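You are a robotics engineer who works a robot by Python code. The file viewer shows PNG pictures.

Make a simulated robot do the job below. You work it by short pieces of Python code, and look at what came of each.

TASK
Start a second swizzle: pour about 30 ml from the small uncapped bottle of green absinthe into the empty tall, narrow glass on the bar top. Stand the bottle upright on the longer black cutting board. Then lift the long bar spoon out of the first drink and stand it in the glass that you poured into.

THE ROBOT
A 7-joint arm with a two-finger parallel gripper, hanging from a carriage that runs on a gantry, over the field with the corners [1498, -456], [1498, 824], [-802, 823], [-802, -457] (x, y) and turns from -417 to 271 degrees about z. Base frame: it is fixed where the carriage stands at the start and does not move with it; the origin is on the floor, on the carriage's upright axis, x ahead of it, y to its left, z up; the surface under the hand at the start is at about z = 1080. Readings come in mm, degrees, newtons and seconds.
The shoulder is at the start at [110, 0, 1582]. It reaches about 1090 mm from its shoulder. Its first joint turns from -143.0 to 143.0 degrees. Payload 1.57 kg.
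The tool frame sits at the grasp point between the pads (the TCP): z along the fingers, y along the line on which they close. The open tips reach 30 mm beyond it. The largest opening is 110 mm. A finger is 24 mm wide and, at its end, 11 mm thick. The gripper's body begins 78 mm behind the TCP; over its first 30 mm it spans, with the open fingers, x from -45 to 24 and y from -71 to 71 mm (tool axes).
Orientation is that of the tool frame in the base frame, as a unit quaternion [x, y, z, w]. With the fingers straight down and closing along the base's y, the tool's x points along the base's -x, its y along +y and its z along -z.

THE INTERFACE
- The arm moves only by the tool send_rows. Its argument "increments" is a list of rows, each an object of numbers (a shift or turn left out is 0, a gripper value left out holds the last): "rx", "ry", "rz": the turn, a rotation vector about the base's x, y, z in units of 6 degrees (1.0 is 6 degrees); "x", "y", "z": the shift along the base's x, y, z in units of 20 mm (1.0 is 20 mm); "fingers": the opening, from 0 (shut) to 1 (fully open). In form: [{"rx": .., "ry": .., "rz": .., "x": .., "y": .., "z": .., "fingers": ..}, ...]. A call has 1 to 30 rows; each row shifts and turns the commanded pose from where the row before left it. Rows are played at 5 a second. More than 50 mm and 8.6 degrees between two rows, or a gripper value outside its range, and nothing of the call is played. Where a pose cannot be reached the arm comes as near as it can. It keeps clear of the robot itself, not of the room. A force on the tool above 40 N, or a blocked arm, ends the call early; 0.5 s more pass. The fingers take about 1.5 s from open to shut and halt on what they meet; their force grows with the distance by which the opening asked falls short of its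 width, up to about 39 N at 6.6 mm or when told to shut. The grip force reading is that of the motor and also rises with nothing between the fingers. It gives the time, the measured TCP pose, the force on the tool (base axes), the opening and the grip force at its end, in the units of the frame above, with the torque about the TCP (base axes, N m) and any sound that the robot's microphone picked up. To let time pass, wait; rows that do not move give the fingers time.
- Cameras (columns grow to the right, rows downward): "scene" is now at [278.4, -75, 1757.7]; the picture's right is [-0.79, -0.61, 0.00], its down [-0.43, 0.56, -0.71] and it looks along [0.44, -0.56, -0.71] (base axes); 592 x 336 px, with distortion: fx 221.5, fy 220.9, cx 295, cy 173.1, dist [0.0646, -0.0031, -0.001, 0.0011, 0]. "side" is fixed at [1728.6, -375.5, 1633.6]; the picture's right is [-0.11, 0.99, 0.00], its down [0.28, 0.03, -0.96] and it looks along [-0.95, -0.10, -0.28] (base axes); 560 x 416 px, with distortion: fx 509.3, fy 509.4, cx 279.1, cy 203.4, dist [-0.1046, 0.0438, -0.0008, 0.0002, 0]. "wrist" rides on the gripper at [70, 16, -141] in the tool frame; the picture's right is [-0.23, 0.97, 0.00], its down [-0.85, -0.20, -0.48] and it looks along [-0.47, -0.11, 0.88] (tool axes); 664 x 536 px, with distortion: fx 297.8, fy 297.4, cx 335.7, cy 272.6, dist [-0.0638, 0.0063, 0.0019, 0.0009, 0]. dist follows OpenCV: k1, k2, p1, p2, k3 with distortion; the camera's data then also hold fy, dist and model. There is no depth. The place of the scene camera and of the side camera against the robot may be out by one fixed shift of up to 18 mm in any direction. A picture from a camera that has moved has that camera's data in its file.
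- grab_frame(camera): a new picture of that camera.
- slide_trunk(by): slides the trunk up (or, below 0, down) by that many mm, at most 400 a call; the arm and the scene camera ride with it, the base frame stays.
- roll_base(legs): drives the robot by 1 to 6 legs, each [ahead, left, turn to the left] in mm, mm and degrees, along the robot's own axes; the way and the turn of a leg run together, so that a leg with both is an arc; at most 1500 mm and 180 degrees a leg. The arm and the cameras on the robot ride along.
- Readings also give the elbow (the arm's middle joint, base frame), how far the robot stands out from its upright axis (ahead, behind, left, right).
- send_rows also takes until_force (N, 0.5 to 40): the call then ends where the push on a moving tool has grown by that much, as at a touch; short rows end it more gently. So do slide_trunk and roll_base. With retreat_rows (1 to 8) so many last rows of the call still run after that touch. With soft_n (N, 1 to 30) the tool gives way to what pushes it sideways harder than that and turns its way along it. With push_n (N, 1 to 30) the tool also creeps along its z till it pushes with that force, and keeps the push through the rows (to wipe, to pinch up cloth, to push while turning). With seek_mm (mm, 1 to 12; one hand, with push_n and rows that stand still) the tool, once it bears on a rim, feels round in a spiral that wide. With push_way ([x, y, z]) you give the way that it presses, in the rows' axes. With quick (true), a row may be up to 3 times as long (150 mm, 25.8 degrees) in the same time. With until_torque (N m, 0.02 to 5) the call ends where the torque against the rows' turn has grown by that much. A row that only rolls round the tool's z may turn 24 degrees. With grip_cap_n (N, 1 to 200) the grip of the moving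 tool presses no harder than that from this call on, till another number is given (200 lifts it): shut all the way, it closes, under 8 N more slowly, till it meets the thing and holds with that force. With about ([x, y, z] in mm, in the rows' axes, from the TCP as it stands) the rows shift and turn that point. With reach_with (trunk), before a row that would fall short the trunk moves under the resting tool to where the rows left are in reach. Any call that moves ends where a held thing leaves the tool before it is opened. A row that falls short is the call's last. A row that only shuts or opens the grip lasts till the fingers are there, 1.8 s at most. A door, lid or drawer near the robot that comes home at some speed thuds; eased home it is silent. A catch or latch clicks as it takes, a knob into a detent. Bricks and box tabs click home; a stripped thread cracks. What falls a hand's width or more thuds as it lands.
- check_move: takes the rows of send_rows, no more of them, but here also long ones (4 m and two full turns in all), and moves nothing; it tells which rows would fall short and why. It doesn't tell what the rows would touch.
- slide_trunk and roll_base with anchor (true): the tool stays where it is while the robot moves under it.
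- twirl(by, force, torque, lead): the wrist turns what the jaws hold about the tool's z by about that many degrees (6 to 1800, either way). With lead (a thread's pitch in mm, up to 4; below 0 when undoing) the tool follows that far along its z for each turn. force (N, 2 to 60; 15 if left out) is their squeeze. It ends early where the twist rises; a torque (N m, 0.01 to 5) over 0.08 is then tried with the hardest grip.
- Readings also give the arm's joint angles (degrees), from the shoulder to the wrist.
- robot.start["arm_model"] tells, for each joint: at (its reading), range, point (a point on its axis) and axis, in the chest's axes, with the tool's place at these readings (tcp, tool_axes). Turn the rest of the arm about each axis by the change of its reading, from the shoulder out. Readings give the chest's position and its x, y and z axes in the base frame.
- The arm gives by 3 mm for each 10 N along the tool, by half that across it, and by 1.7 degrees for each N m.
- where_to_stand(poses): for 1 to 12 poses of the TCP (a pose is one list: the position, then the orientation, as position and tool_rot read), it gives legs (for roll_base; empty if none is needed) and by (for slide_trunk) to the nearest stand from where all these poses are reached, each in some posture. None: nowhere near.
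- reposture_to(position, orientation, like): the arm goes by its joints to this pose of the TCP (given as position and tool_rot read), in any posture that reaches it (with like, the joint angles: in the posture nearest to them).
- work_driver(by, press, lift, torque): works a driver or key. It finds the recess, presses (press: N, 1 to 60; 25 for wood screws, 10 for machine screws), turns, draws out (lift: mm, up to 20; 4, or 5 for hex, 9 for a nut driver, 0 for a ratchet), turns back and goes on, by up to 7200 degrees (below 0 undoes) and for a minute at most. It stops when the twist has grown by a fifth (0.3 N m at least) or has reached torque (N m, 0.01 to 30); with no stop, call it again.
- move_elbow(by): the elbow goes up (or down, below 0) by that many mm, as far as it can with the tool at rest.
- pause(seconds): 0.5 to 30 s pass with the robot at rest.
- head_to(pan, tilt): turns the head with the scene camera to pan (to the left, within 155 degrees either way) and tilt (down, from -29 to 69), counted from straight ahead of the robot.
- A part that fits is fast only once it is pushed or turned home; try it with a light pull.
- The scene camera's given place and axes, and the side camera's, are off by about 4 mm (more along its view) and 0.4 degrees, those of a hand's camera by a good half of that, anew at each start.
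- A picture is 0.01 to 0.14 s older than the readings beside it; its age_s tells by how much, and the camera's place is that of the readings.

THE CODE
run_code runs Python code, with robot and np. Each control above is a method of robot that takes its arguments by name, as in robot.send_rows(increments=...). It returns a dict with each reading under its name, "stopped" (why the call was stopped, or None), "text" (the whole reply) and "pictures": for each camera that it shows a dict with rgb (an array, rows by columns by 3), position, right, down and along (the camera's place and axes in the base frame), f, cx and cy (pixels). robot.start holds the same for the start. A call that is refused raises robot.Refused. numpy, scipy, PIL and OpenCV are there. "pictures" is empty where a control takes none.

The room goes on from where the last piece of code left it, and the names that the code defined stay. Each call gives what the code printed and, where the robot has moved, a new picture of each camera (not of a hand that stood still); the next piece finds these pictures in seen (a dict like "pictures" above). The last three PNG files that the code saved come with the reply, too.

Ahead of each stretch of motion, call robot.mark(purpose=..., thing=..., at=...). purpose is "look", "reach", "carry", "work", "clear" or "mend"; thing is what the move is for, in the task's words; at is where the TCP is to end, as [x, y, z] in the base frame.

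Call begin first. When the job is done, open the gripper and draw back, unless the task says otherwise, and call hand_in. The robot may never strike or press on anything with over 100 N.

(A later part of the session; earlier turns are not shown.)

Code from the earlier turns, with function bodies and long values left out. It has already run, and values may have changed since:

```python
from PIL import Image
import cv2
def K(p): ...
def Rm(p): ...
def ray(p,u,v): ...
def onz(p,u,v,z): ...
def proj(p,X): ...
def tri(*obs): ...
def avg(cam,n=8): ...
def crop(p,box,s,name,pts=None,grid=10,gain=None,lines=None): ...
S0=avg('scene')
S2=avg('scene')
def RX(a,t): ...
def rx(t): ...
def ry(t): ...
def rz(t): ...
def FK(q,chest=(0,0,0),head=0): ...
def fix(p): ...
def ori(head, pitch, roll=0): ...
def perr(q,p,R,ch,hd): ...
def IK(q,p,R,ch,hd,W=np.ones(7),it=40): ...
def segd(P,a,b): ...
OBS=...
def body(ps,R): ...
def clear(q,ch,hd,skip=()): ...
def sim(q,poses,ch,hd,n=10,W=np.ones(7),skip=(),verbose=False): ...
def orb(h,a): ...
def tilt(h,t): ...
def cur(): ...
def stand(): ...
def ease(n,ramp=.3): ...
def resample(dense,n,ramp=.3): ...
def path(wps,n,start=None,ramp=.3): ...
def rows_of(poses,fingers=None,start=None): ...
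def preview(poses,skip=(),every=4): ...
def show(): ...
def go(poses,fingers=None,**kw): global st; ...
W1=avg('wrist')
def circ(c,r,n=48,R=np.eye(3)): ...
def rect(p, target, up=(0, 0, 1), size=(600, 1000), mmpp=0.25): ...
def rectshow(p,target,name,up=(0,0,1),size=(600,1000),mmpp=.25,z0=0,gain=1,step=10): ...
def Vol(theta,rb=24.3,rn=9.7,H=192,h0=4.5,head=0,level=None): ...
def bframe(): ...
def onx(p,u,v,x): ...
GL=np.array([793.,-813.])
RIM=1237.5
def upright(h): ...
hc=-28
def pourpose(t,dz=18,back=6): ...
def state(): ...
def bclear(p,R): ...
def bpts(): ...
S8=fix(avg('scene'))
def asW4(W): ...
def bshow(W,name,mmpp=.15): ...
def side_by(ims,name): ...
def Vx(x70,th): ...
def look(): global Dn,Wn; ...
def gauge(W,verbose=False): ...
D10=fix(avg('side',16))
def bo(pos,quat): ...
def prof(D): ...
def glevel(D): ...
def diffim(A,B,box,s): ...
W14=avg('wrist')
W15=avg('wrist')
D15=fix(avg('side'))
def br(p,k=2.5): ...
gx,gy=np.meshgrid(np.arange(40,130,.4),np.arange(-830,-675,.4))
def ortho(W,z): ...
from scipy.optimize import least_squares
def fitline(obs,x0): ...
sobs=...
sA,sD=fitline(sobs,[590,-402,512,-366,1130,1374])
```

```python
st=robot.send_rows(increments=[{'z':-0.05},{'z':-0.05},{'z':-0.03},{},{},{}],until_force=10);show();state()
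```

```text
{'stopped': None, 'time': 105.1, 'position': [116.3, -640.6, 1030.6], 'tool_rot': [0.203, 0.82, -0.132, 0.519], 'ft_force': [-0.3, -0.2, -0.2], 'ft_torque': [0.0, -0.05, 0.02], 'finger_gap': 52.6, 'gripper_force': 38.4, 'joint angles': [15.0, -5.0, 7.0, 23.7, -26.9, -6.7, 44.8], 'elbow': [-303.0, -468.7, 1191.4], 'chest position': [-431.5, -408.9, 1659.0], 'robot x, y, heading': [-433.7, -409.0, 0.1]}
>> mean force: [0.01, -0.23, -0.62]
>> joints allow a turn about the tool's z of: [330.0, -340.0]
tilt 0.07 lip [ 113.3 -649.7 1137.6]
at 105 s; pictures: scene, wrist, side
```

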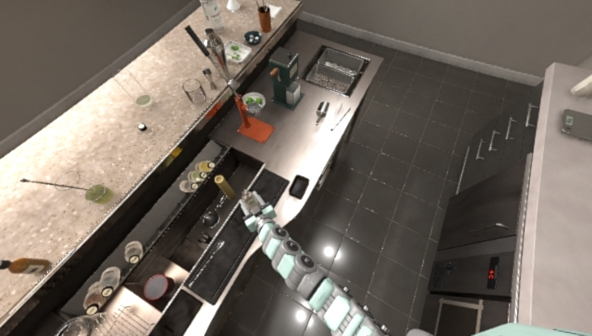

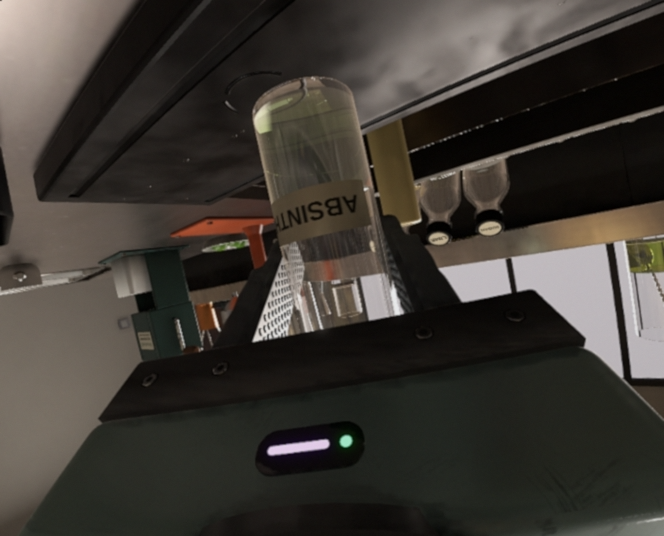

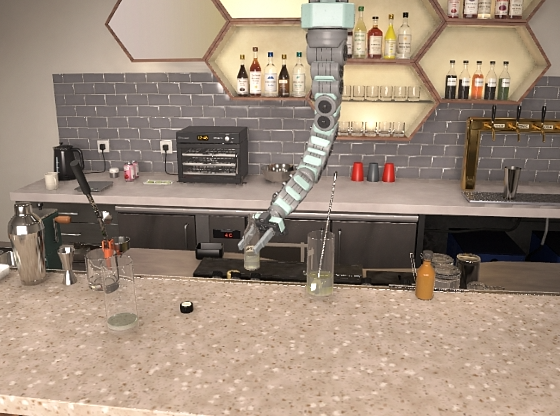

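```python
p,R=cur();OBS['bottle']=((p[0]+1,p[1]-1,946),(p[0]+1,p[1]-1,1115),27)
hs_=-24.5;RS=orb(hs_,35);fS=rz(hs_)[:,0];fc=rz(hc)[:,0]
GS=sA+sD*(1320-sA[2])/sD[2];preS=GS-fS*70+[0,0,10];print(GS,preS)
back=p-fc*100+[0,0,55]
pp1=path([(back,R)],8,ramp=.35)
pp2=path([((110,-470,1190),orb(-26,28)),((330,-345,1305),RS),(preS,RS)],22,start=pp1[-1],ramp=.3)
preview(pp1+pp2,every=2)
```

```text
[ 528.01916255 -373.72348027 1320.        ] [ 464.32187359 -344.69495328 1330.        ]
max step 37.40950028535532 1.1859626712506597
every row is in reach
0 [ 114. -639. 1032.] [ 15.  -5.   7.  24. -27.  -7.  45.] 0.0 [(13, 'bottle'), (61, 'top'), (138, 'muddler')]
2 [  88. -626. 1048.] [ 15.  -7.   8.  26. -26.  -8.  45.] 0.0 [(16, 'bottle'), (77, 'top'), (169, 'muddler')]
4 [  56. -609. 1068.] [ 16. -10.   8.  29. -26.  -9.  45.] 0.0 [(36, 'bottle'), (97, 'top'), (209, 'muddler')]
6 [  31. -595. 1084.] [ 17. -11.   8.  31. -26. -10.  44.] 0.0 [(58, 'bottle'), (113, 'top'), (241, 'muddler')]
8 [  29. -592. 1087.] [ 17. -12.   8.  31. -26. -10.  44.] 0.0 [(60, 'bottle'), (116, 'top'), (245, 'muddler')]
10 [  36. -575. 1101.] [ 13. -12.   7.  32. -28. -12.  43.] 0.0 [(53, 'bottle'), (131, 'top'), (251, 'muddler')]
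12 [  57. -537. 1133.] [  1. -12.   2.  34. -33. -15.  41.] 0.1 [(47, 'bottle'), (165, 'top'), (257, 'rail')]
14 [  93. -488. 1174.] [-14.  -9.  -1.  35. -40. -21.  39.] 0.0 [(74, 'bottle'), (209, 'top'), (245, 'rail')]
16 [ 138. -444. 1212.] [-22.  -6.  -1.  36. -42. -26.  36.] 0.0 [(126, 'bottle'), (234, 'rail'), (238, 'top')]
18 [ 190. -402. 1245.] [-25.  -1.  -0.  35. -42. -29.  33.] 0.0 [(187, 'bottle'), (228, 'rail'), (245, 'top')]
20 [ 248. -366. 1275.] [-26.   4.  -0.  32. -40. -31.  30.] 0.0 [(231, 'rail'), (236, 'spoon'), (250, 'bottle')]
22 [ 315. -346. 1300.] [-23.   8.  -0.  28. -38. -31.  30.] 0.0 [(173, 'spoon'), (209, 'glass1'), (244, 'rail')]
24 [ 385. -345. 1318.] [-20.  12.  -0.  24. -36. -29.  32.] 0.0 [(108, 'spoon'), (154, 'glass1'), (211, 'orange')]
26 [ 439. -345. 1327.] [-18.  16.  -0.  19. -35. -26.  35.] 0.0 [(69, 'spoon'), (120, 'glass1'), (190, 'orange')]
28 [ 463. -345. 1330.] [-17.  17.  -0.  17. -34. -25.  37.] 0.0 [(58, 'spoon'), (108, 'glass1'), (184, 'orange')]
29 [ 464. -345. 1330.] [-17.  17.  -0.  17. -34. -25.  37.] 0.0 [(57, 'spoon'), (107, 'glass1'), (183, 'orange')]
at 105 s; pictures: scene, wrist, side
```

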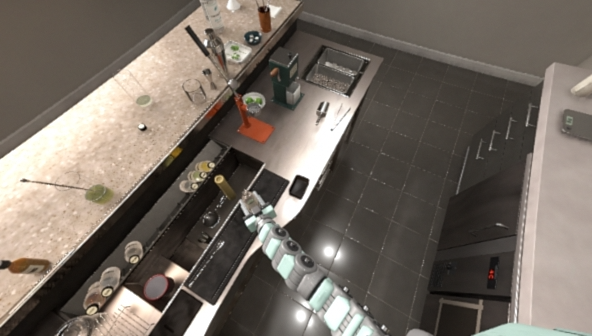

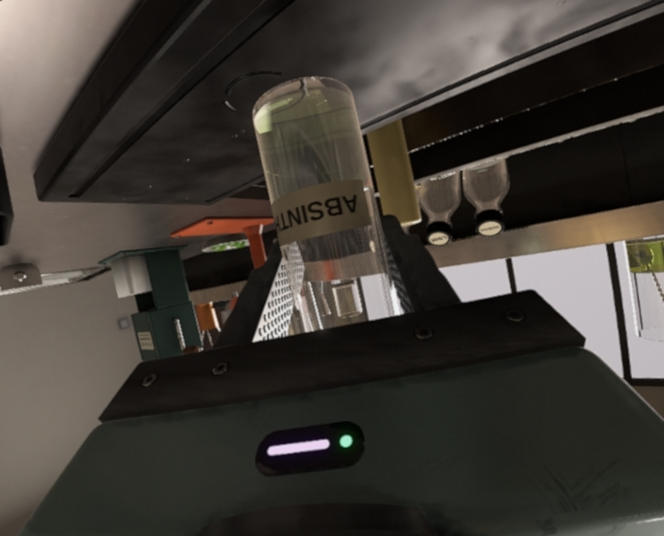

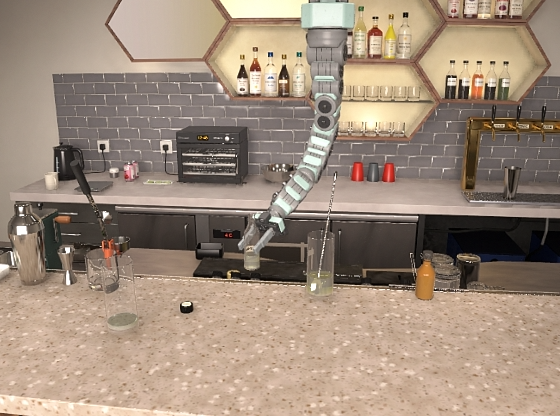

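```python
robot.mark(purpose="clear",thing="bottle on the longer black cutting board",at=back.round(1).tolist())
st=robot.send_rows(increments=[{'fingers':0.78},{}]+rows_of(pp1));show()
W16=st['pictures'].get('wrist') or avg('wrist',1);Image.fromarray(W16['rgb']).rotate(180).save('c.png')
assert st['stopped'] is None and st['finger_gap']>80 and np.linalg.norm(cur()[0]-back)<8
pp2=path([((125,-470,1165),orb(-24,24)),((335,-345,1295),orb(hs_,33)),(preS,RS)],22,ramp=.3);preview(pp2,every=3)
robot.mark(purpose="reach",thing="long bar spoon in the first drink",at=GS.round(1).tolist())
go(pp2,fingers=0.4)
W17=avg('wrist');D17=fix(avg('side'));S17=fix(avg('scene'))
sl=np.array([sA+sD*t for t in np.arange(-40,265,15)])
crop(W17,(220,0,440,340),3.5,'a.png',pts=proj(W17,sl),grid=20)
crop(D17,(230,110,400,310),6,'b.png',pts=proj(D17,np.r_[sl,[cur()[0]]]))
```

```text
{'stopped': None, 'time': 108.3, 'position': [27.1, -591.5, 1083.9], 'tool_rot': [0.203, 0.82, -0.132, 0.518], 'ft_force': [-1.0, -0.2, 0.4], 'ft_torque': [0.04, 0.01, -0.01], 'finger_gap': 85.5, 'gripper_force': 0.0, 'joint angles': [16.9, -11.7, 8.3, 30.8, -25.7, -9.9, 44.0], 'elbow': [-402.5, -437.4, 1224.7], 'chest position': [-431.5, -408.9, 1659.0], 'robot x, y, heading': [-433.7, -409.0, 0.1]}
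>> joints allow a turn about the tool's z of: [280.0, -280.0]
max step 37.032690004913235 1.549060908550726
every row is in reach
0 [  28. -590. 1085.] [ 16. -12.   8.  31. -26. -10.  44.] 0.1 [(61, 'bottle'), (114, 'top'), (246, 'muddler')]
3 [  50. -556. 1105.] [  8. -11.   3.  32. -32. -11.  41.] 0.0 [(42, 'bottle'), (132, 'top'), (252, 'muddler')]
6 [ 108. -486. 1152.] [ -9.  -9.  -5.  33. -43. -16.  37.] 0.0 [(64, 'bottle'), (178, 'top'), (222, 'rail')]
9 [ 180. -422. 1205.] [-20.  -4.  -7.  33. -50. -21.  34.] 0.0 [(149, 'bottle'), (202, 'rail'), (235, 'top')]
12 [ 258. -366. 1257.] [-22.   3.  -6.  30. -50. -26.  29.] 0.0 [(211, 'rail'), (231, 'spoon'), (246, 'bottle')]
15 [ 354. -345. 1302.] [-17.  10.  -7.  25. -46. -27.  28.] 0.0 [(138, 'spoon'), (174, 'glass1'), (223, 'orange')]
18 [ 440. -345. 1325.] [-11.  16.  -6.  19. -43. -26.  33.] 0.0 [(69, 'spoon'), (118, 'glass1'), (189, 'orange')]
21 [ 464. -345. 1330.] [-10.  17.  -6.  17. -42. -25.  36.] 0.0 [(57, 'spoon'), (107, 'glass1'), (183, 'orange')]
{'stopped': None, 'time': 113.2, 'position': [465.9, -346.0, 1331.1], 'tool_rot': [0.187, 0.865, -0.096, 0.455], 'ft_force': [0.2, 0.7, -0.4], 'ft_torque': [-0.02, 0.02, 0.0], 'finger_gap': 43.5, 'gripper_force': 0.1, 'joint angles': [-11.3, 17.3, -4.7, 16.7, -39.9, -24.6, 36.0], 'elbow': [58.9, -287.1, 1409.3], 'chest position': [-431.5, -408.9, 1659.0], 'robot x, y, heading': [-433.7, -409.0, 0.1]}
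>> joints allow a turn about the tool's z of: [130.0, -210.0]
off [ 1.6 -1.3  1.1] [ 0.03 -0.5   0.22]
at 113 s; pictures: scene, wrist, side, c.png, a.png, b.png
```

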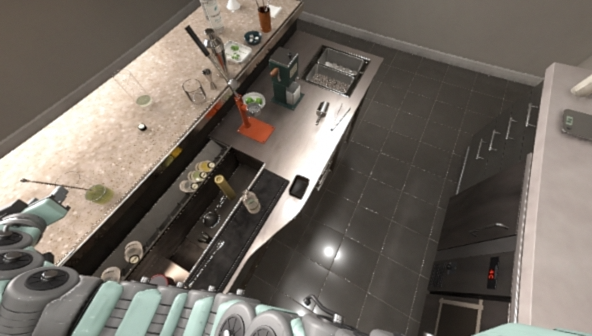

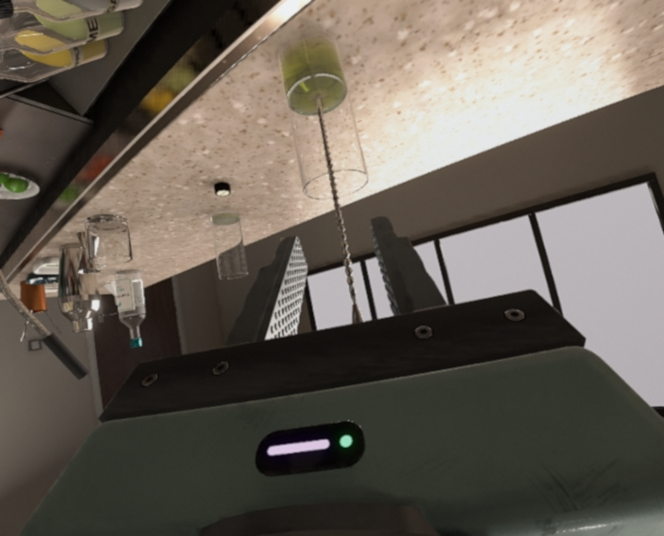

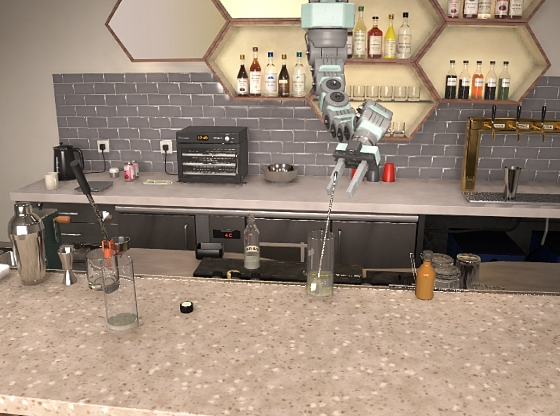

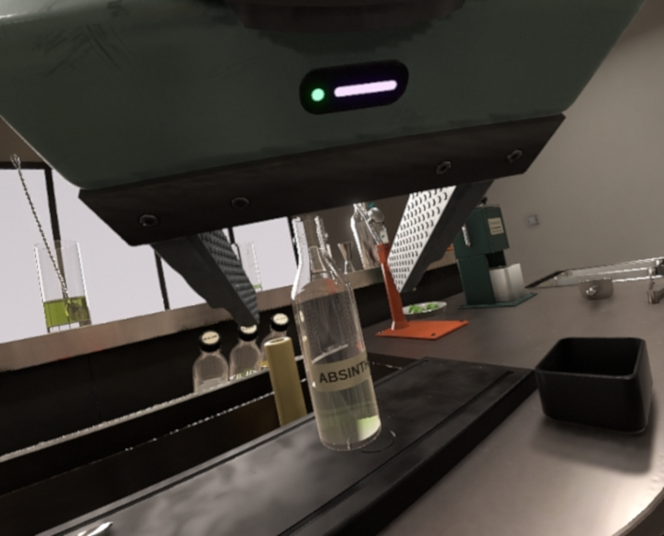

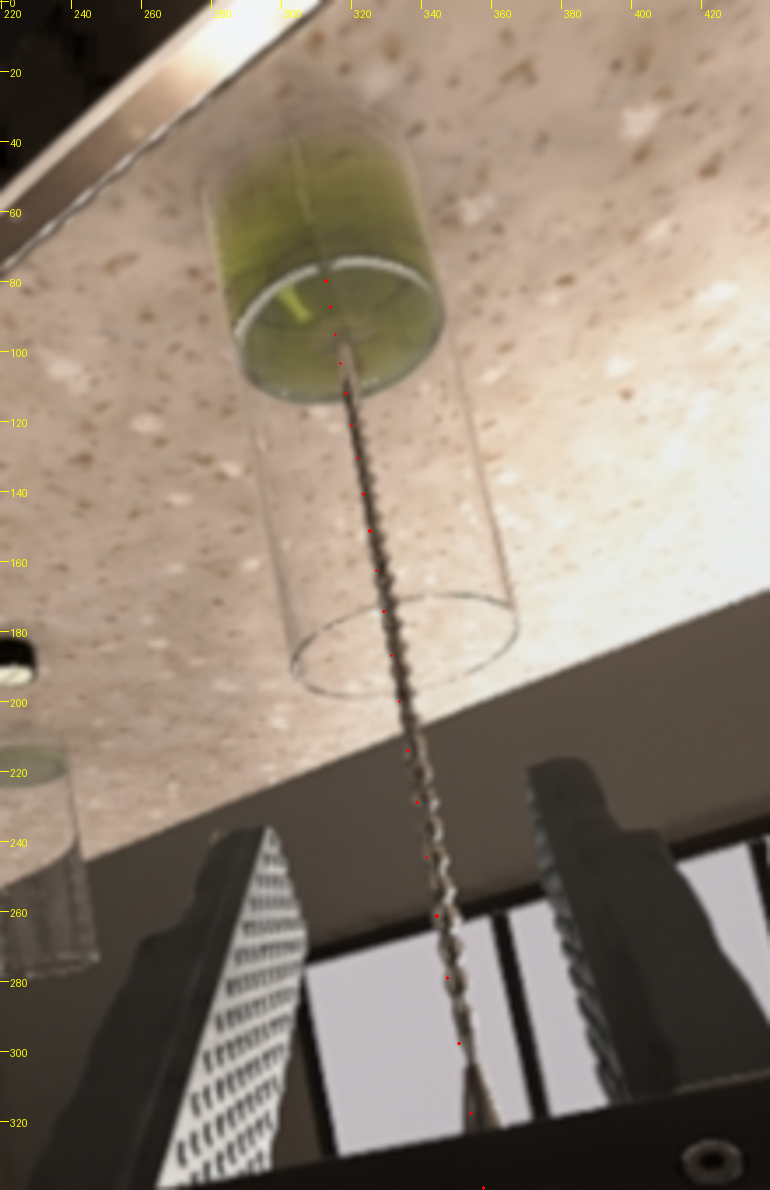

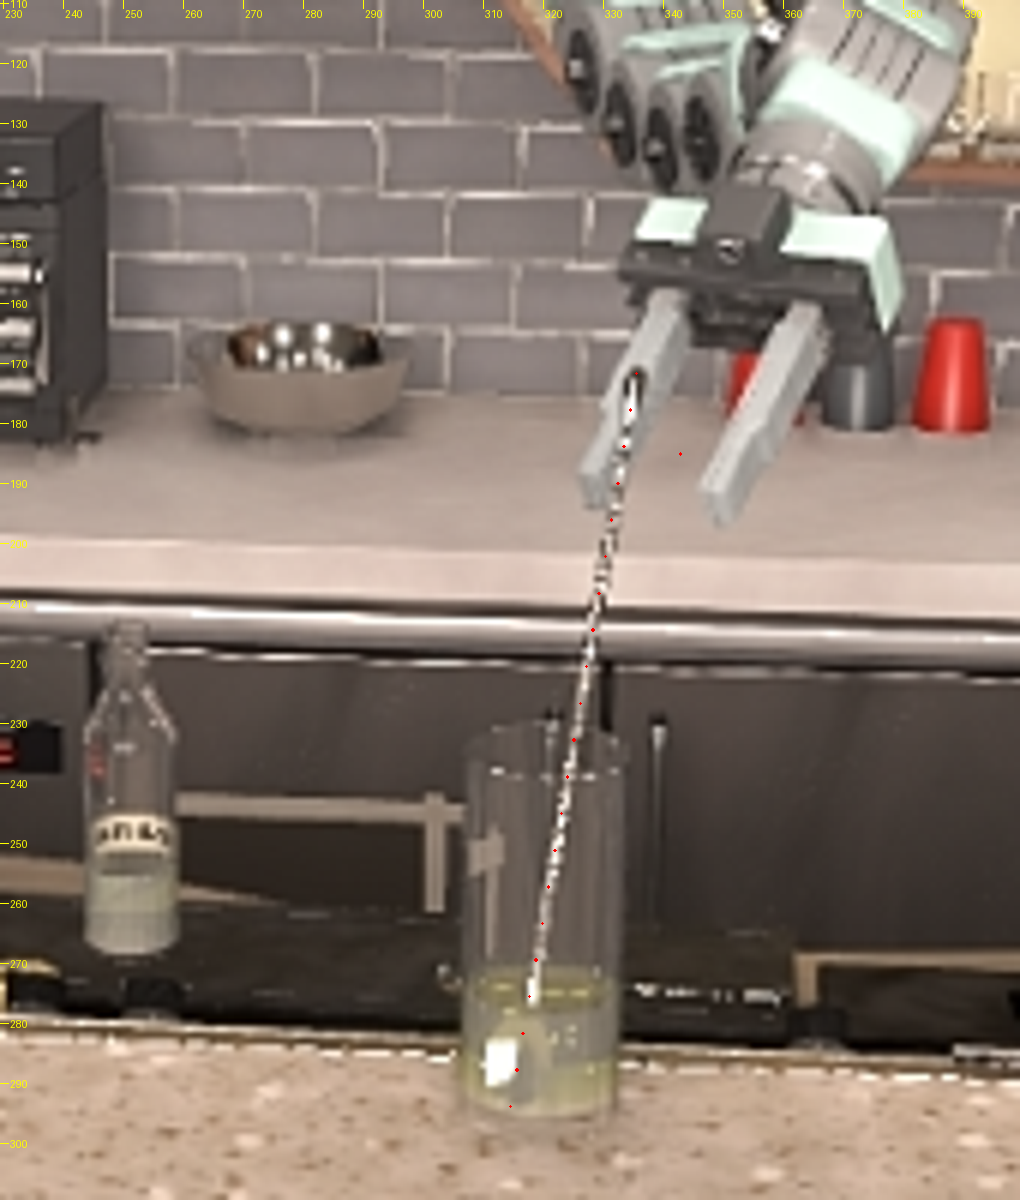

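```python
sA,sD=fitline(sobs+[(W17,319.5,112),(W17,354,303),(W17,340,218)]*3,[590,-402,512,-366,1130,1374])
GS=sA+sD*(1320-sA[2])/sD[2];print(GS)
pp=path([(GS,RS)],8);preview(pp,every=3)
go(pp,fingers=0.25)
W18=avg('wrist');D18=fix(avg('side'))
sl=np.array([sA+sD*t for t in np.arange(-40,265,15)])
p,R=cur();print(R.T@(GS-p),R.T@sD)
crop(W18,(220,0,440,340),3.5,'a.png',pts=proj(W18,np.r_[sl,[p]]),grid=20)
```

```text
[ 589.4 -400.5 1130. ] [ 511.3 -364.3 1374. ] lean 19.4 az 155.1 [-0.4 -0.4 -0.8  0.2 -2.2 -0.7  0.3  1.6 -0.  -0.1 -1.1 -0.  -0.1 -1.1
 -0.  -0.1 -1.1]
[ 528.5951929  -372.30778575 1320.        ]
max step 11.734632108421636 0.09307247498589473
every row is in reach
0 [ 468. -347. 1331.] [-11.  17.  -5.  16. -40. -24.  36.] 0.0 [(54, 'spoon'), (104, 'glass1'), (185, 'orange')]
3 [ 497. -359. 1326.] [-10.  19.  -4.  13. -38. -22.  40.] 0.0 [(39, 'spoon'), (80, 'glass1'), (184, 'orange')]
6 [ 526. -371. 1320.] [ -9.  22.  -3.   9. -38. -20.  45.] 0.0 [(25, 'spoon'), (59, 'glass1'), (189, 'orange')]
7 [ 529. -372. 1320.] [ -9.  22.  -3.   8. -38. -19.  45.] 0.1 [(23, 'spoon'), (58, 'glass1'), (189, 'orange')]
{'stopped': None, 'time': 115.3, 'position': [528.9, -373.5, 1318.6], 'tool_rot': [0.19, 0.867, -0.099, 0.451], 'ft_force': [-0.3, 0.8, 0.4], 'ft_torque': [0.03, 0.02, 0.0], 'finger_gap': 27.9, 'gripper_force': 0.1, 'joint angles': [-9.5, 22.4, -2.2, 8.4, -38.1, -19.4, 45.3], 'elbow': [112.2, -313.4, 1458.5], 'chest position': [-431.5, -408.9, 1659.0], 'robot x, y, heading': [-433.7, -409.0, 0.1]}
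>> joints allow a turn about the tool's z of: [120.0, -260.0]
off [ 0.3 -1.2 -1.4] [-0.    0.03 -0.23]
[-0.70139001  0.95496091 -1.43888287] [-5.81241220e-01  5.17829031e-04 -8.13731145e-01]
at 115 s; pictures: scene, wrist, side, a.png
```

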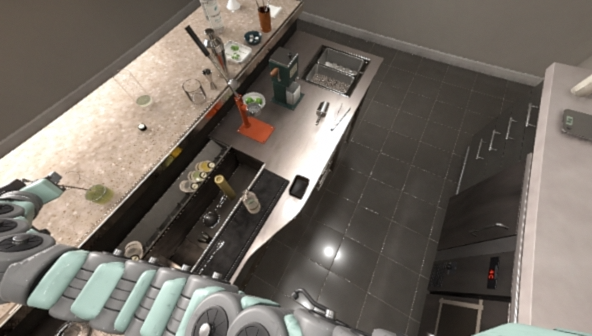

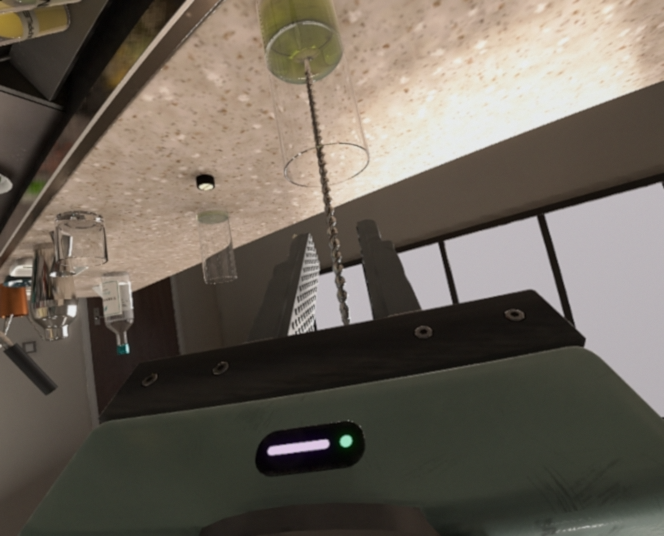

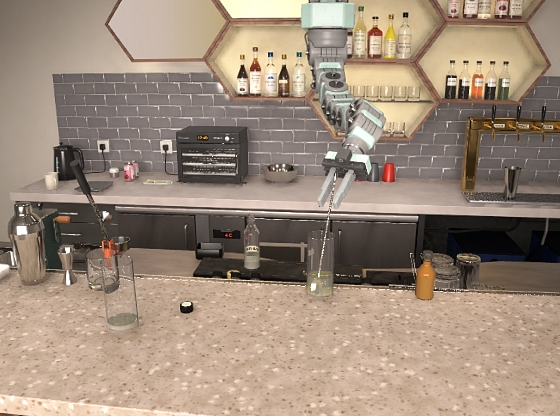

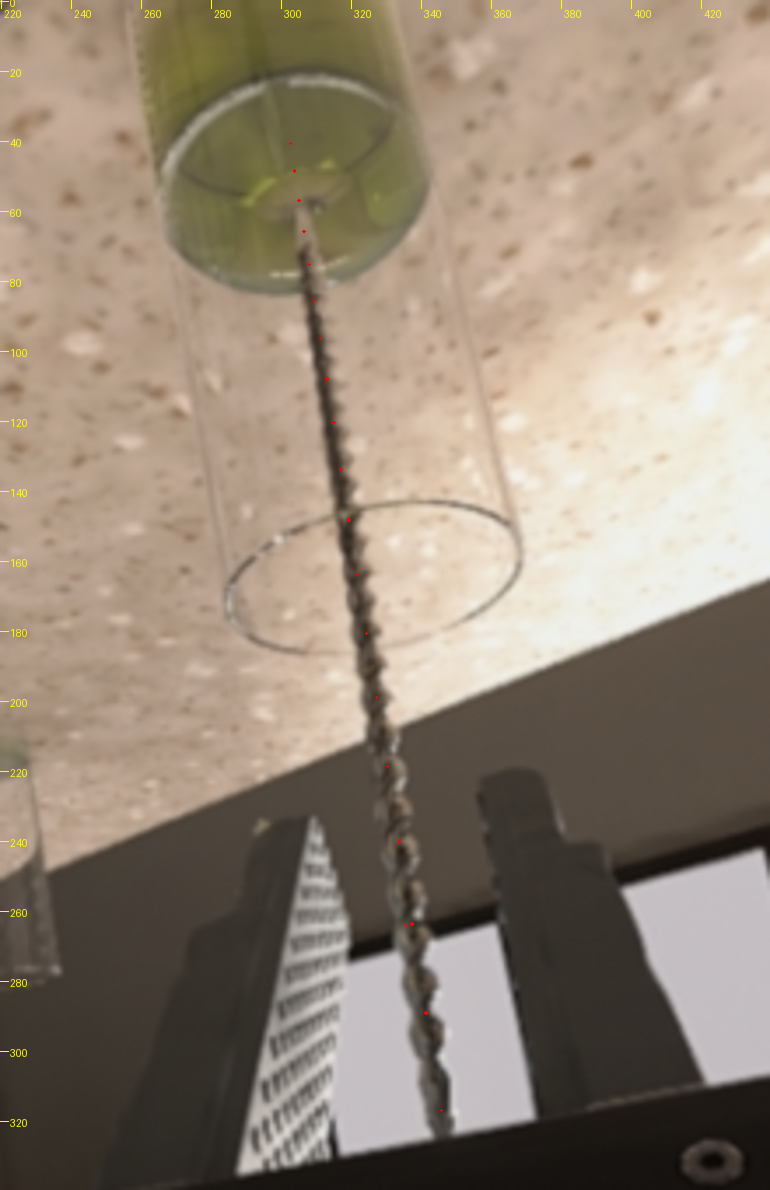

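```python
st=robot.send_rows(increments=[{'fingers':0.0},{},{}]);show()
pS,RSm=cur()
assert 1<st['finger_gap']<8
tip0=sA+sD*(1092-sA[2])/sD[2];tipT=RSm.T@(tip0-pS);dT=RSm.T@sD;print(tip0,tipT)
robot.mark(purpose="carry",thing="long bar spoon into the glass with the poured absinthe",at=[764,-780,1328])
pp=path([(pS+[0,0,182]-fS*25,RSm)],16,ramp=.4);preview(pp,every=5)
go(pp+[pp[-1]]*5)
W19=avg('wrist');D19=fix(avg('side'));S19=fix(avg('scene'))
def spts():
    p,R=cur();return np.array([p+R@(tipT+dT*t) for t in np.arange(0,301,20)])
crop(W19,(220,0,440,340),3.5,'a.png',pts=proj(W19,spts()),grid=20)
crop(D19,(280,160,370,310),7,'b.png',pts=proj(D19,spts()))
crop(S19,(0,150,125,225),9,'c.png',pts=proj(S19,spts()))
```

```text
{'stopped': None, 'time': 116.6, 'position': [528.8, -373.5, 1318.9], 'tool_rot': [0.188, 0.868, -0.099, 0.449], 'ft_force': [0.0, -0.4, 0.0], 'ft_torque': [0.02, 0.01, -0.01], 'finger_gap': 4.0, 'gripper_force': 38.7, 'joint angles': [-9.5, 22.5, -2.2, 8.3, -38.1, -19.5, 45.2], 'elbow': [110.9, -311.3, 1459.5], 'chest position': [-431.5, -408.9, 1659.0], 'robot x, y, heading': [-433.7, -409.0, 0.1]}
>> mean force: [0.19, -0.04, -0.08]
>> joints allow a turn about the tool's z of: [120.0, -260.0]
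[ 601.57021783 -406.12848043 1092.        ] [139.23717191   1.22085504 196.1001066 ]
max step 17.797580154616526 0.0
every row is in reach
0 [ 529. -373. 1320.] [ -9.  23.  -2.   8. -38. -19.  45.] 0.0 [(22, 'spoon'), (58, 'glass1'), (190, 'orange')]
5 [ 522. -370. 1375.] [ -8.  22.  -4.  11. -36. -23.  38.] 0.0 [(36, 'spoon'), (106, 'glass1'), (223, 'orange')]
10 [ 511. -365. 1462.] [ -8.  24.  -5.  13. -36. -27.  32.] 0.0 [(77, 'spoon'), (189, 'glass1'), (288, 'orange')]
15 [ 506. -363. 1501.] [ -8.  25.  -5.  14. -36. -28.  30.] 0.0 [(110, 'spoon'), (227, 'glass1'), (321, 'orange')]
{'stopped': None, 'time': 121.6, 'position': [504.6, -362.8, 1500.6], 'tool_rot': [0.188, 0.868, -0.099, 0.449], 'ft_force': [0.6, -0.1, -1.1], 'ft_torque': [0.01, 0.04, 0.0], 'finger_gap': 4.0, 'gripper_force': 39.3, 'joint angles': [-8.3, 24.8, -5.0, 14.0, -35.9, -28.2, 29.6], 'elbow': [117.6, -293.5, 1547.9], 'chest position': [-431.5, -408.9, 1659.0], 'robot x, y, heading': [-433.7, -409.0, 0.1]}
>> mean force: [0.13, -0.02, -0.35]
>> joints allow a turn about the tool's z of: [140.0, -230.0]
off [-1.5  0.3 -0.3] [ 0.  0. -0.]
at 122 s; pictures: scene, wrist, side, a.png, b.png, c.png
```

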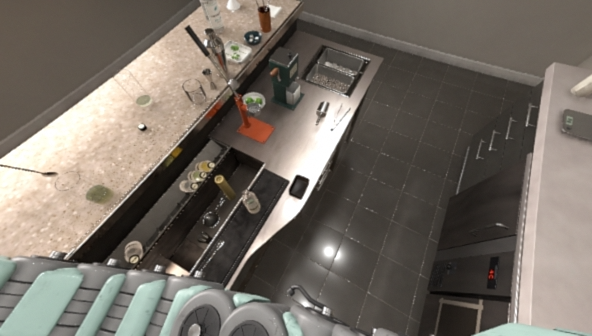

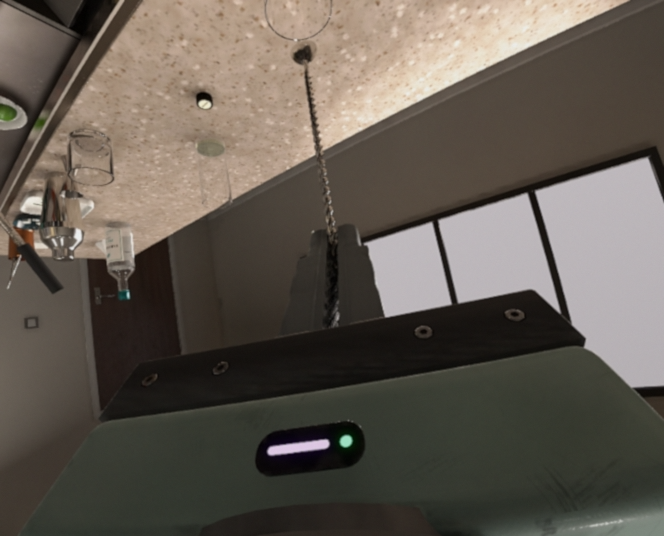

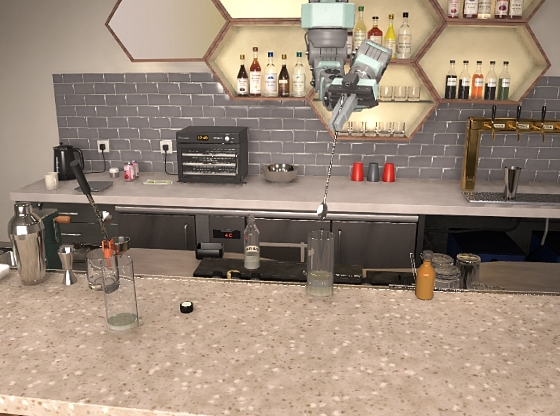

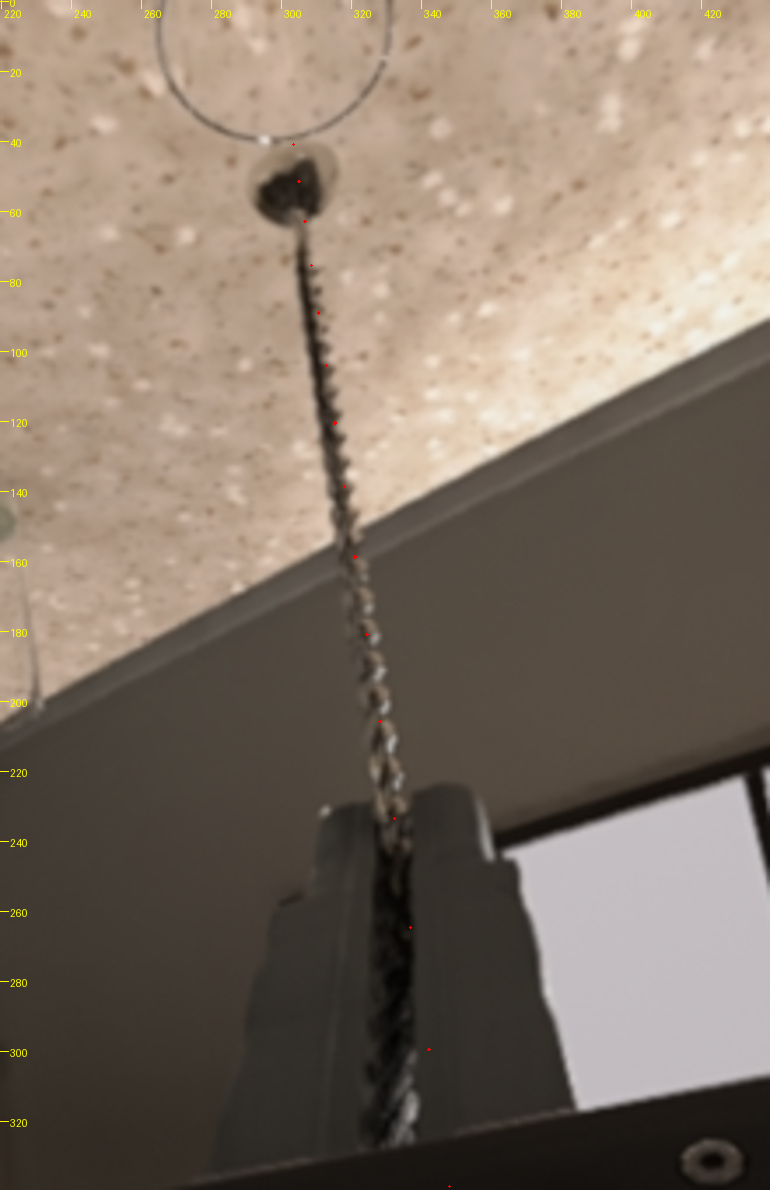

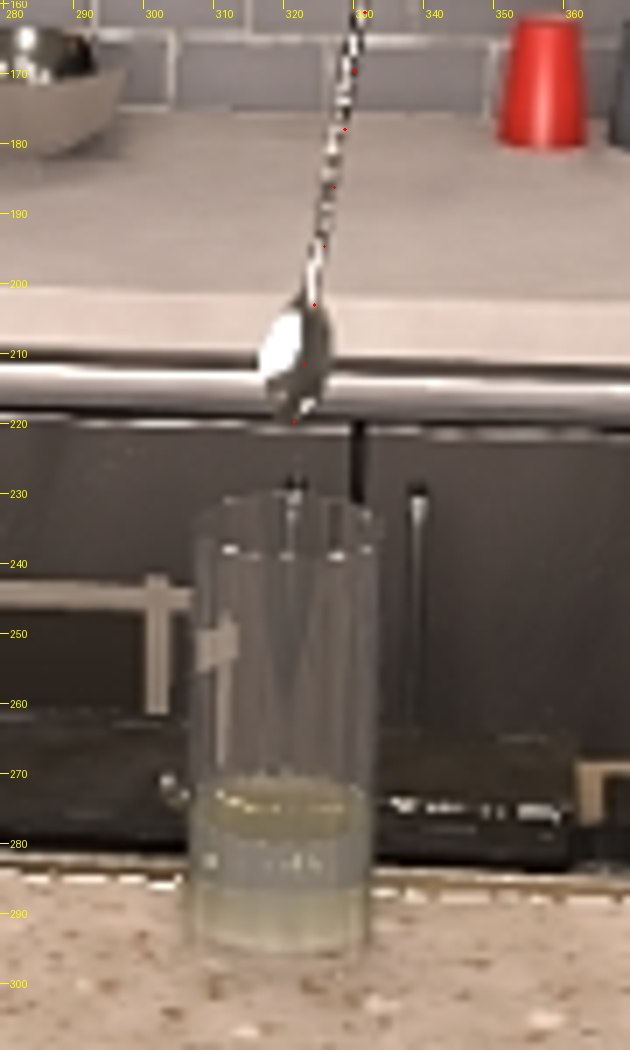

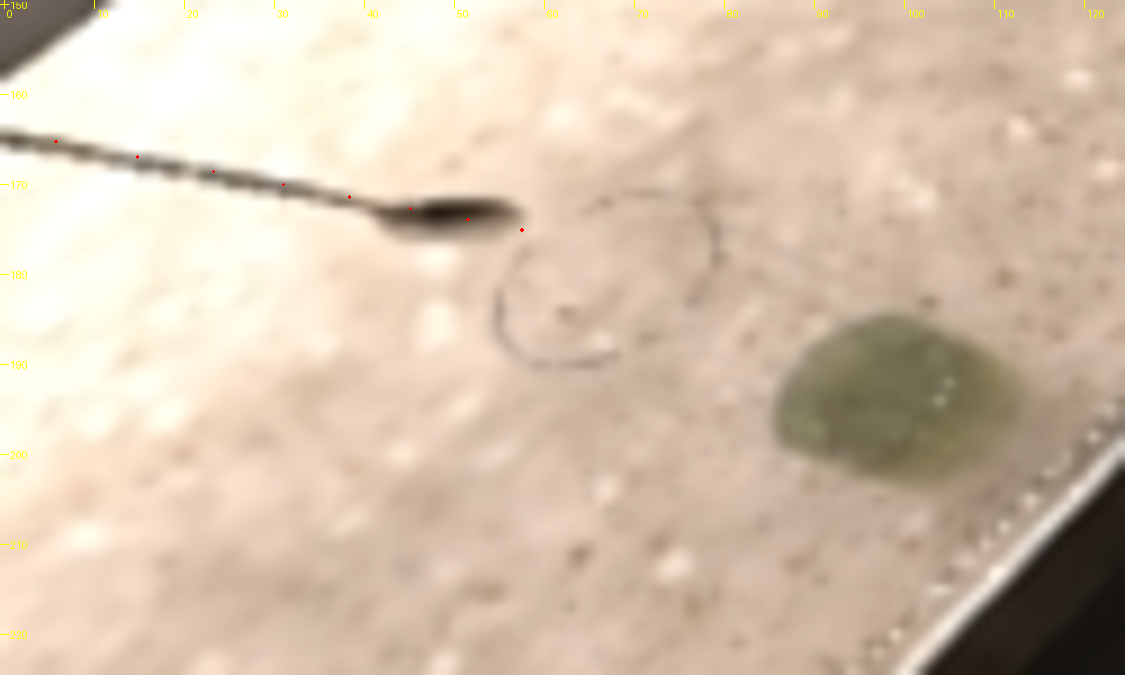

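```python
p,R=cur();tip,e=tri((W19,303,40.5),(D19,321,219.7),(S19,57.3,173.5));print(tip,e,p+R@tipT)
tipTrue=R.T@(tip-p)
bx,by,bh=st['robot x, y, heading'];psi=-23.
rel=np.r_[tip[:2]-[bx,by],0];nb=np.r_[GL,0]-rz(psi)@rel;disp=nb-[bx,by,0]
leg=rz(-bh-psi/2)@disp/np.sinc(psi/360);print(nb,leg)
q=np.array(st['joint angles'])
print([clear(q,np.array([bx,by,1659])+rz(bh+psi*t/2)@leg*t,bh+psi*t,skip=('spoon',))[0] for t in np.linspace(0,1,6)])
st=robot.roll_base(legs=[[float(leg[0]),float(leg[1]),psi]]);show()
W20=avg('wrist');D20=fix(avg('side'));S20=fix(avg('scene'))
p,R=cur();print('tip',p+R@tipTrue)
pts=np.r_[spts(),circ((*GL,RIM),32,24)]
crop(W20,(220,0,440,200),4,'a.png',pts=proj(W20,pts),grid=20)
crop(D20,(80,180,180,340),7,'b.png',pts=proj(D20,pts))
crop(S20,(0,150,125,225),9,'c.png',pts=proj(S20,pts))
```

```text
[ 579.  -397.1 1274.2] [2.2, 0.5, 2.4] [ 577.37021783 -395.42848043 1273.7       ]
[-143.84496552 -428.26059393    0.        ] [289.88599054  38.67049202   0.        ]
[(227, 'glass1'), (213, 'glass1'), (232, 'glass1'), (247, 'glass1'), (268, 'glass2'), (241, 'glass2')]
{'stopped': None, 'time': 123.7, 'position': [738.6, -750.8, 1499.0], 'tool_rot': [0.358, 0.812, -0.188, 0.42], 'ft_force': [-0.6, -0.2, 0.2], 'ft_torque': [-0.01, 0.0, -0.03], 'finger_gap': 4.0, 'gripper_force': 39.0, 'joint angles': [-8.3, 24.8, -5.0, 14.0, -35.9, -28.2, 29.6], 'elbow': [403.6, -536.9, 1546.8], 'chest position': [-142.1, -428.3, 1658.8], 'robot x, y, heading': [-141.4, -429.6, -22.8]}
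tip [ 793.42261489 -812.08061217 1272.70820282]
at 124 s; pictures: scene, wrist, side, a.png, b.png, c.png
```

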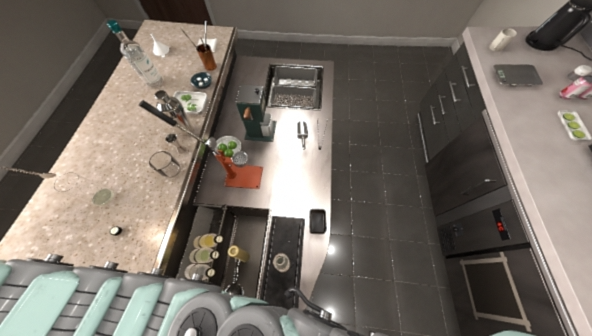

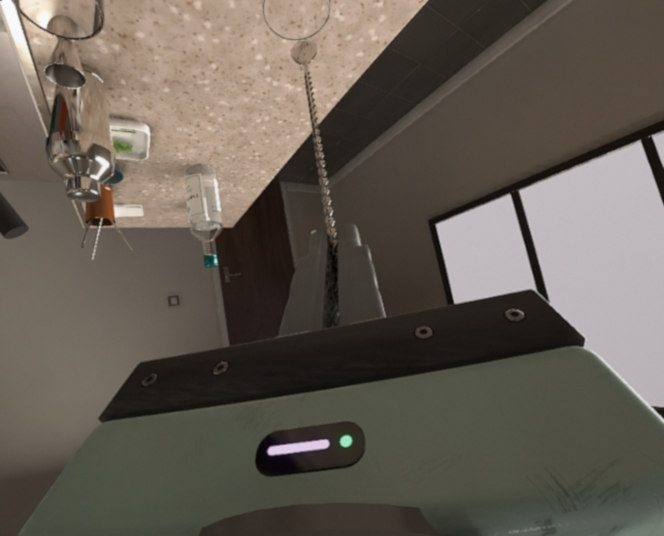

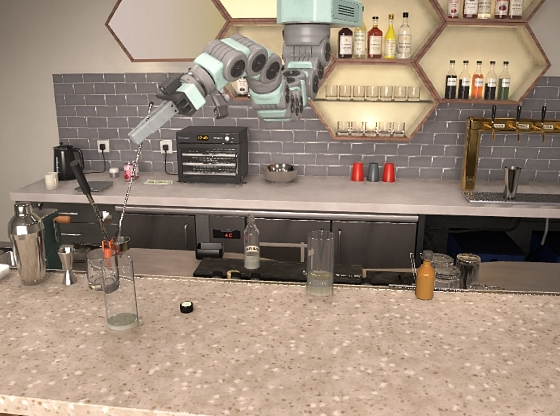

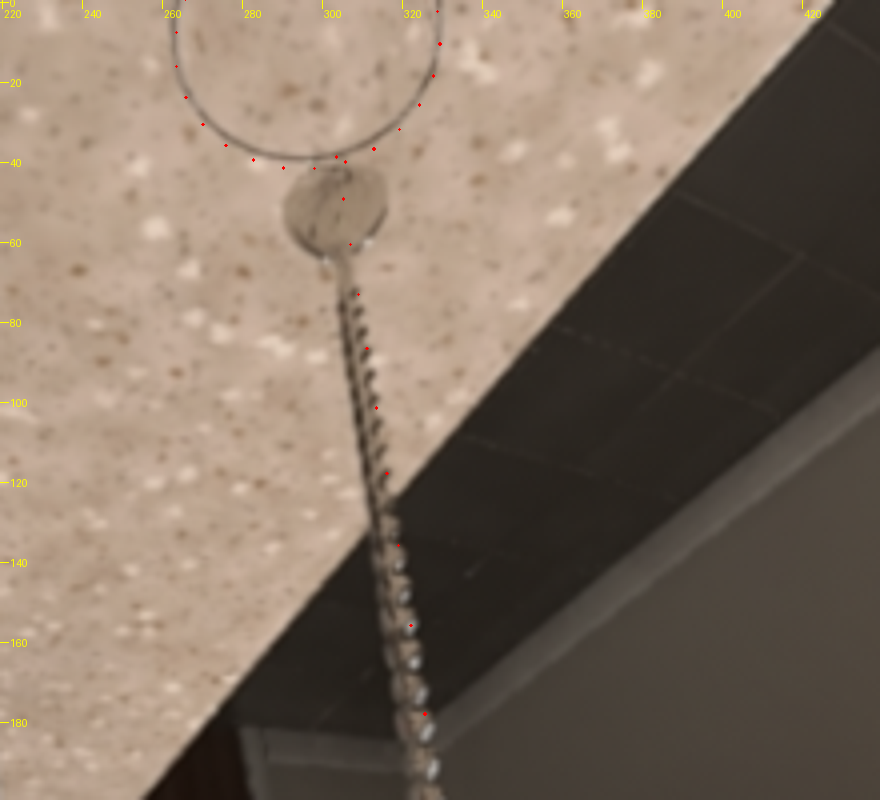

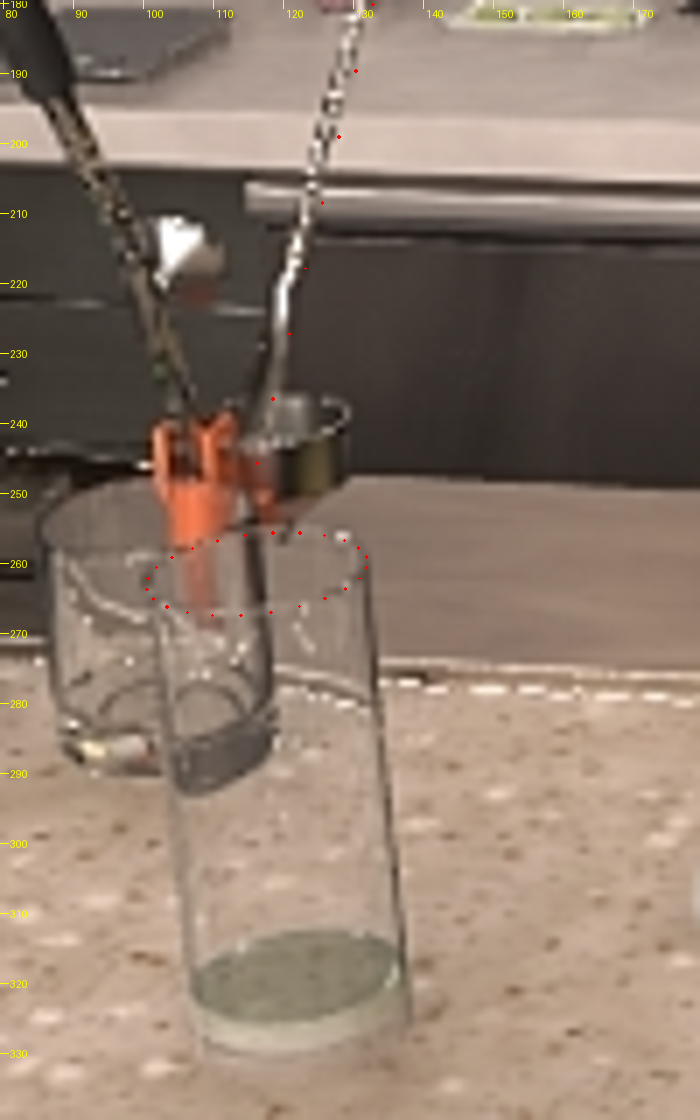

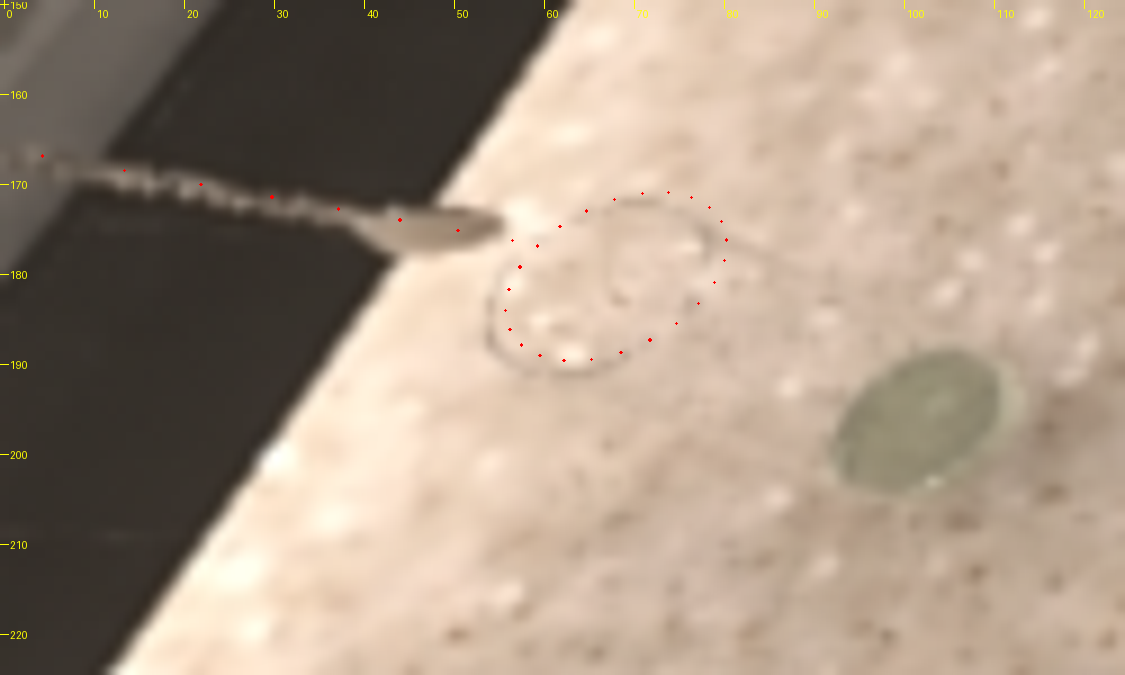

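```python
p,R=cur();h2=np.degrees(np.arctan2(R[1,2],R[0,2]));f2=rz(h2)[:,0];l2=rz(h2)[:,1]
pe=p+rz(-22.9)@[24.2,-10.7,0]-l2*1.2-f2*1.0;pe[2]=pS[2]
piv=np.r_[GL,1165];Q=RX(l2,2.2);pe=piv+Q@(pe-piv);Re=Q@R
print(pe,pe+Re@tipTrue)
pp=path([(pe+[0,0,8]-f2*1,Re)],17,ramp=.45);preview(pp,skip=('spoon',))
go(pp)
W21=avg('wrist');D21=fix(avg('side'));S21=fix(avg('scene'))
p,R=cur();print('tip',p+R@tipTrue)
pts=np.r_[spts(),circ((*GL,RIM),32,24)]
crop(W21,(220,0,440,220),4,'a.png',grid=20)
crop(D21,(80,210,180,345),8,'b.png')
```

```text
[ 759.15682762 -774.55105604 1320.98110346] [ 808.11562522 -829.34063137 1091.69972922]
max step 16.911218308566657 0.21542043078594006
every row is in reach
0 [ 739. -751. 1498.] [ -8.  25.  -5.  14. -36. -28.  30.] 0.0 [(240, 'glass2'), (255, 'press'), (289, 'glass1')]
4 [ 742. -755. 1469.] [ -8.  24.  -5.  13. -36. -27.  32.] 0.0 [(210, 'glass2'), (246, 'press'), (278, 'glass1')]
8 [ 750. -763. 1406.] [ -8.  23.  -4.  11. -35. -24.  36.] 0.0 [(148, 'glass2'), (235, 'press'), (242, 'tumbler')]
12 [ 756. -771. 1347.] [ -8.  23.  -3.   9. -36. -21.  42.] 0.0 [(92, 'glass2'), (197, 'tumbler'), (233, 'glass1')]
16 [ 758. -774. 1329.] [ -9.  24.  -2.   7. -36. -20.  44.] 0.0 [(76, 'glass2'), (184, 'tumbler'), (222, 'top')]
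{'stopped': None, 'time': 127.4, 'position': [757.8, -775.3, 1332.7], 'tool_rot': [0.361, 0.819, -0.18, 0.407], 'ft_force': [-0.3, 0.7, 0.1], 'ft_torque': [0.03, 0.0, 0.02], 'finger_gap': 4.0, 'gripper_force': 38.9, 'joint angles': [-9.2, 23.3, -1.9, 8.1, -34.9, -20.2, 42.5], 'elbow': [405.6, -558.3, 1472.6], 'chest position': [-141.6, -428.4, 1658.8], 'robot x, y, heading': [-140.9, -429.7, -22.8]}
>> joints allow a turn about the tool's z of: [130.0, -250.0]
off [-0.7 -1.5  3.7] [-0.06 -0.32  0.11]
tip [ 808.14956725 -830.22222222 1103.75179498]
at 127 s; pictures: scene, wrist, side, a.png, b.png
```

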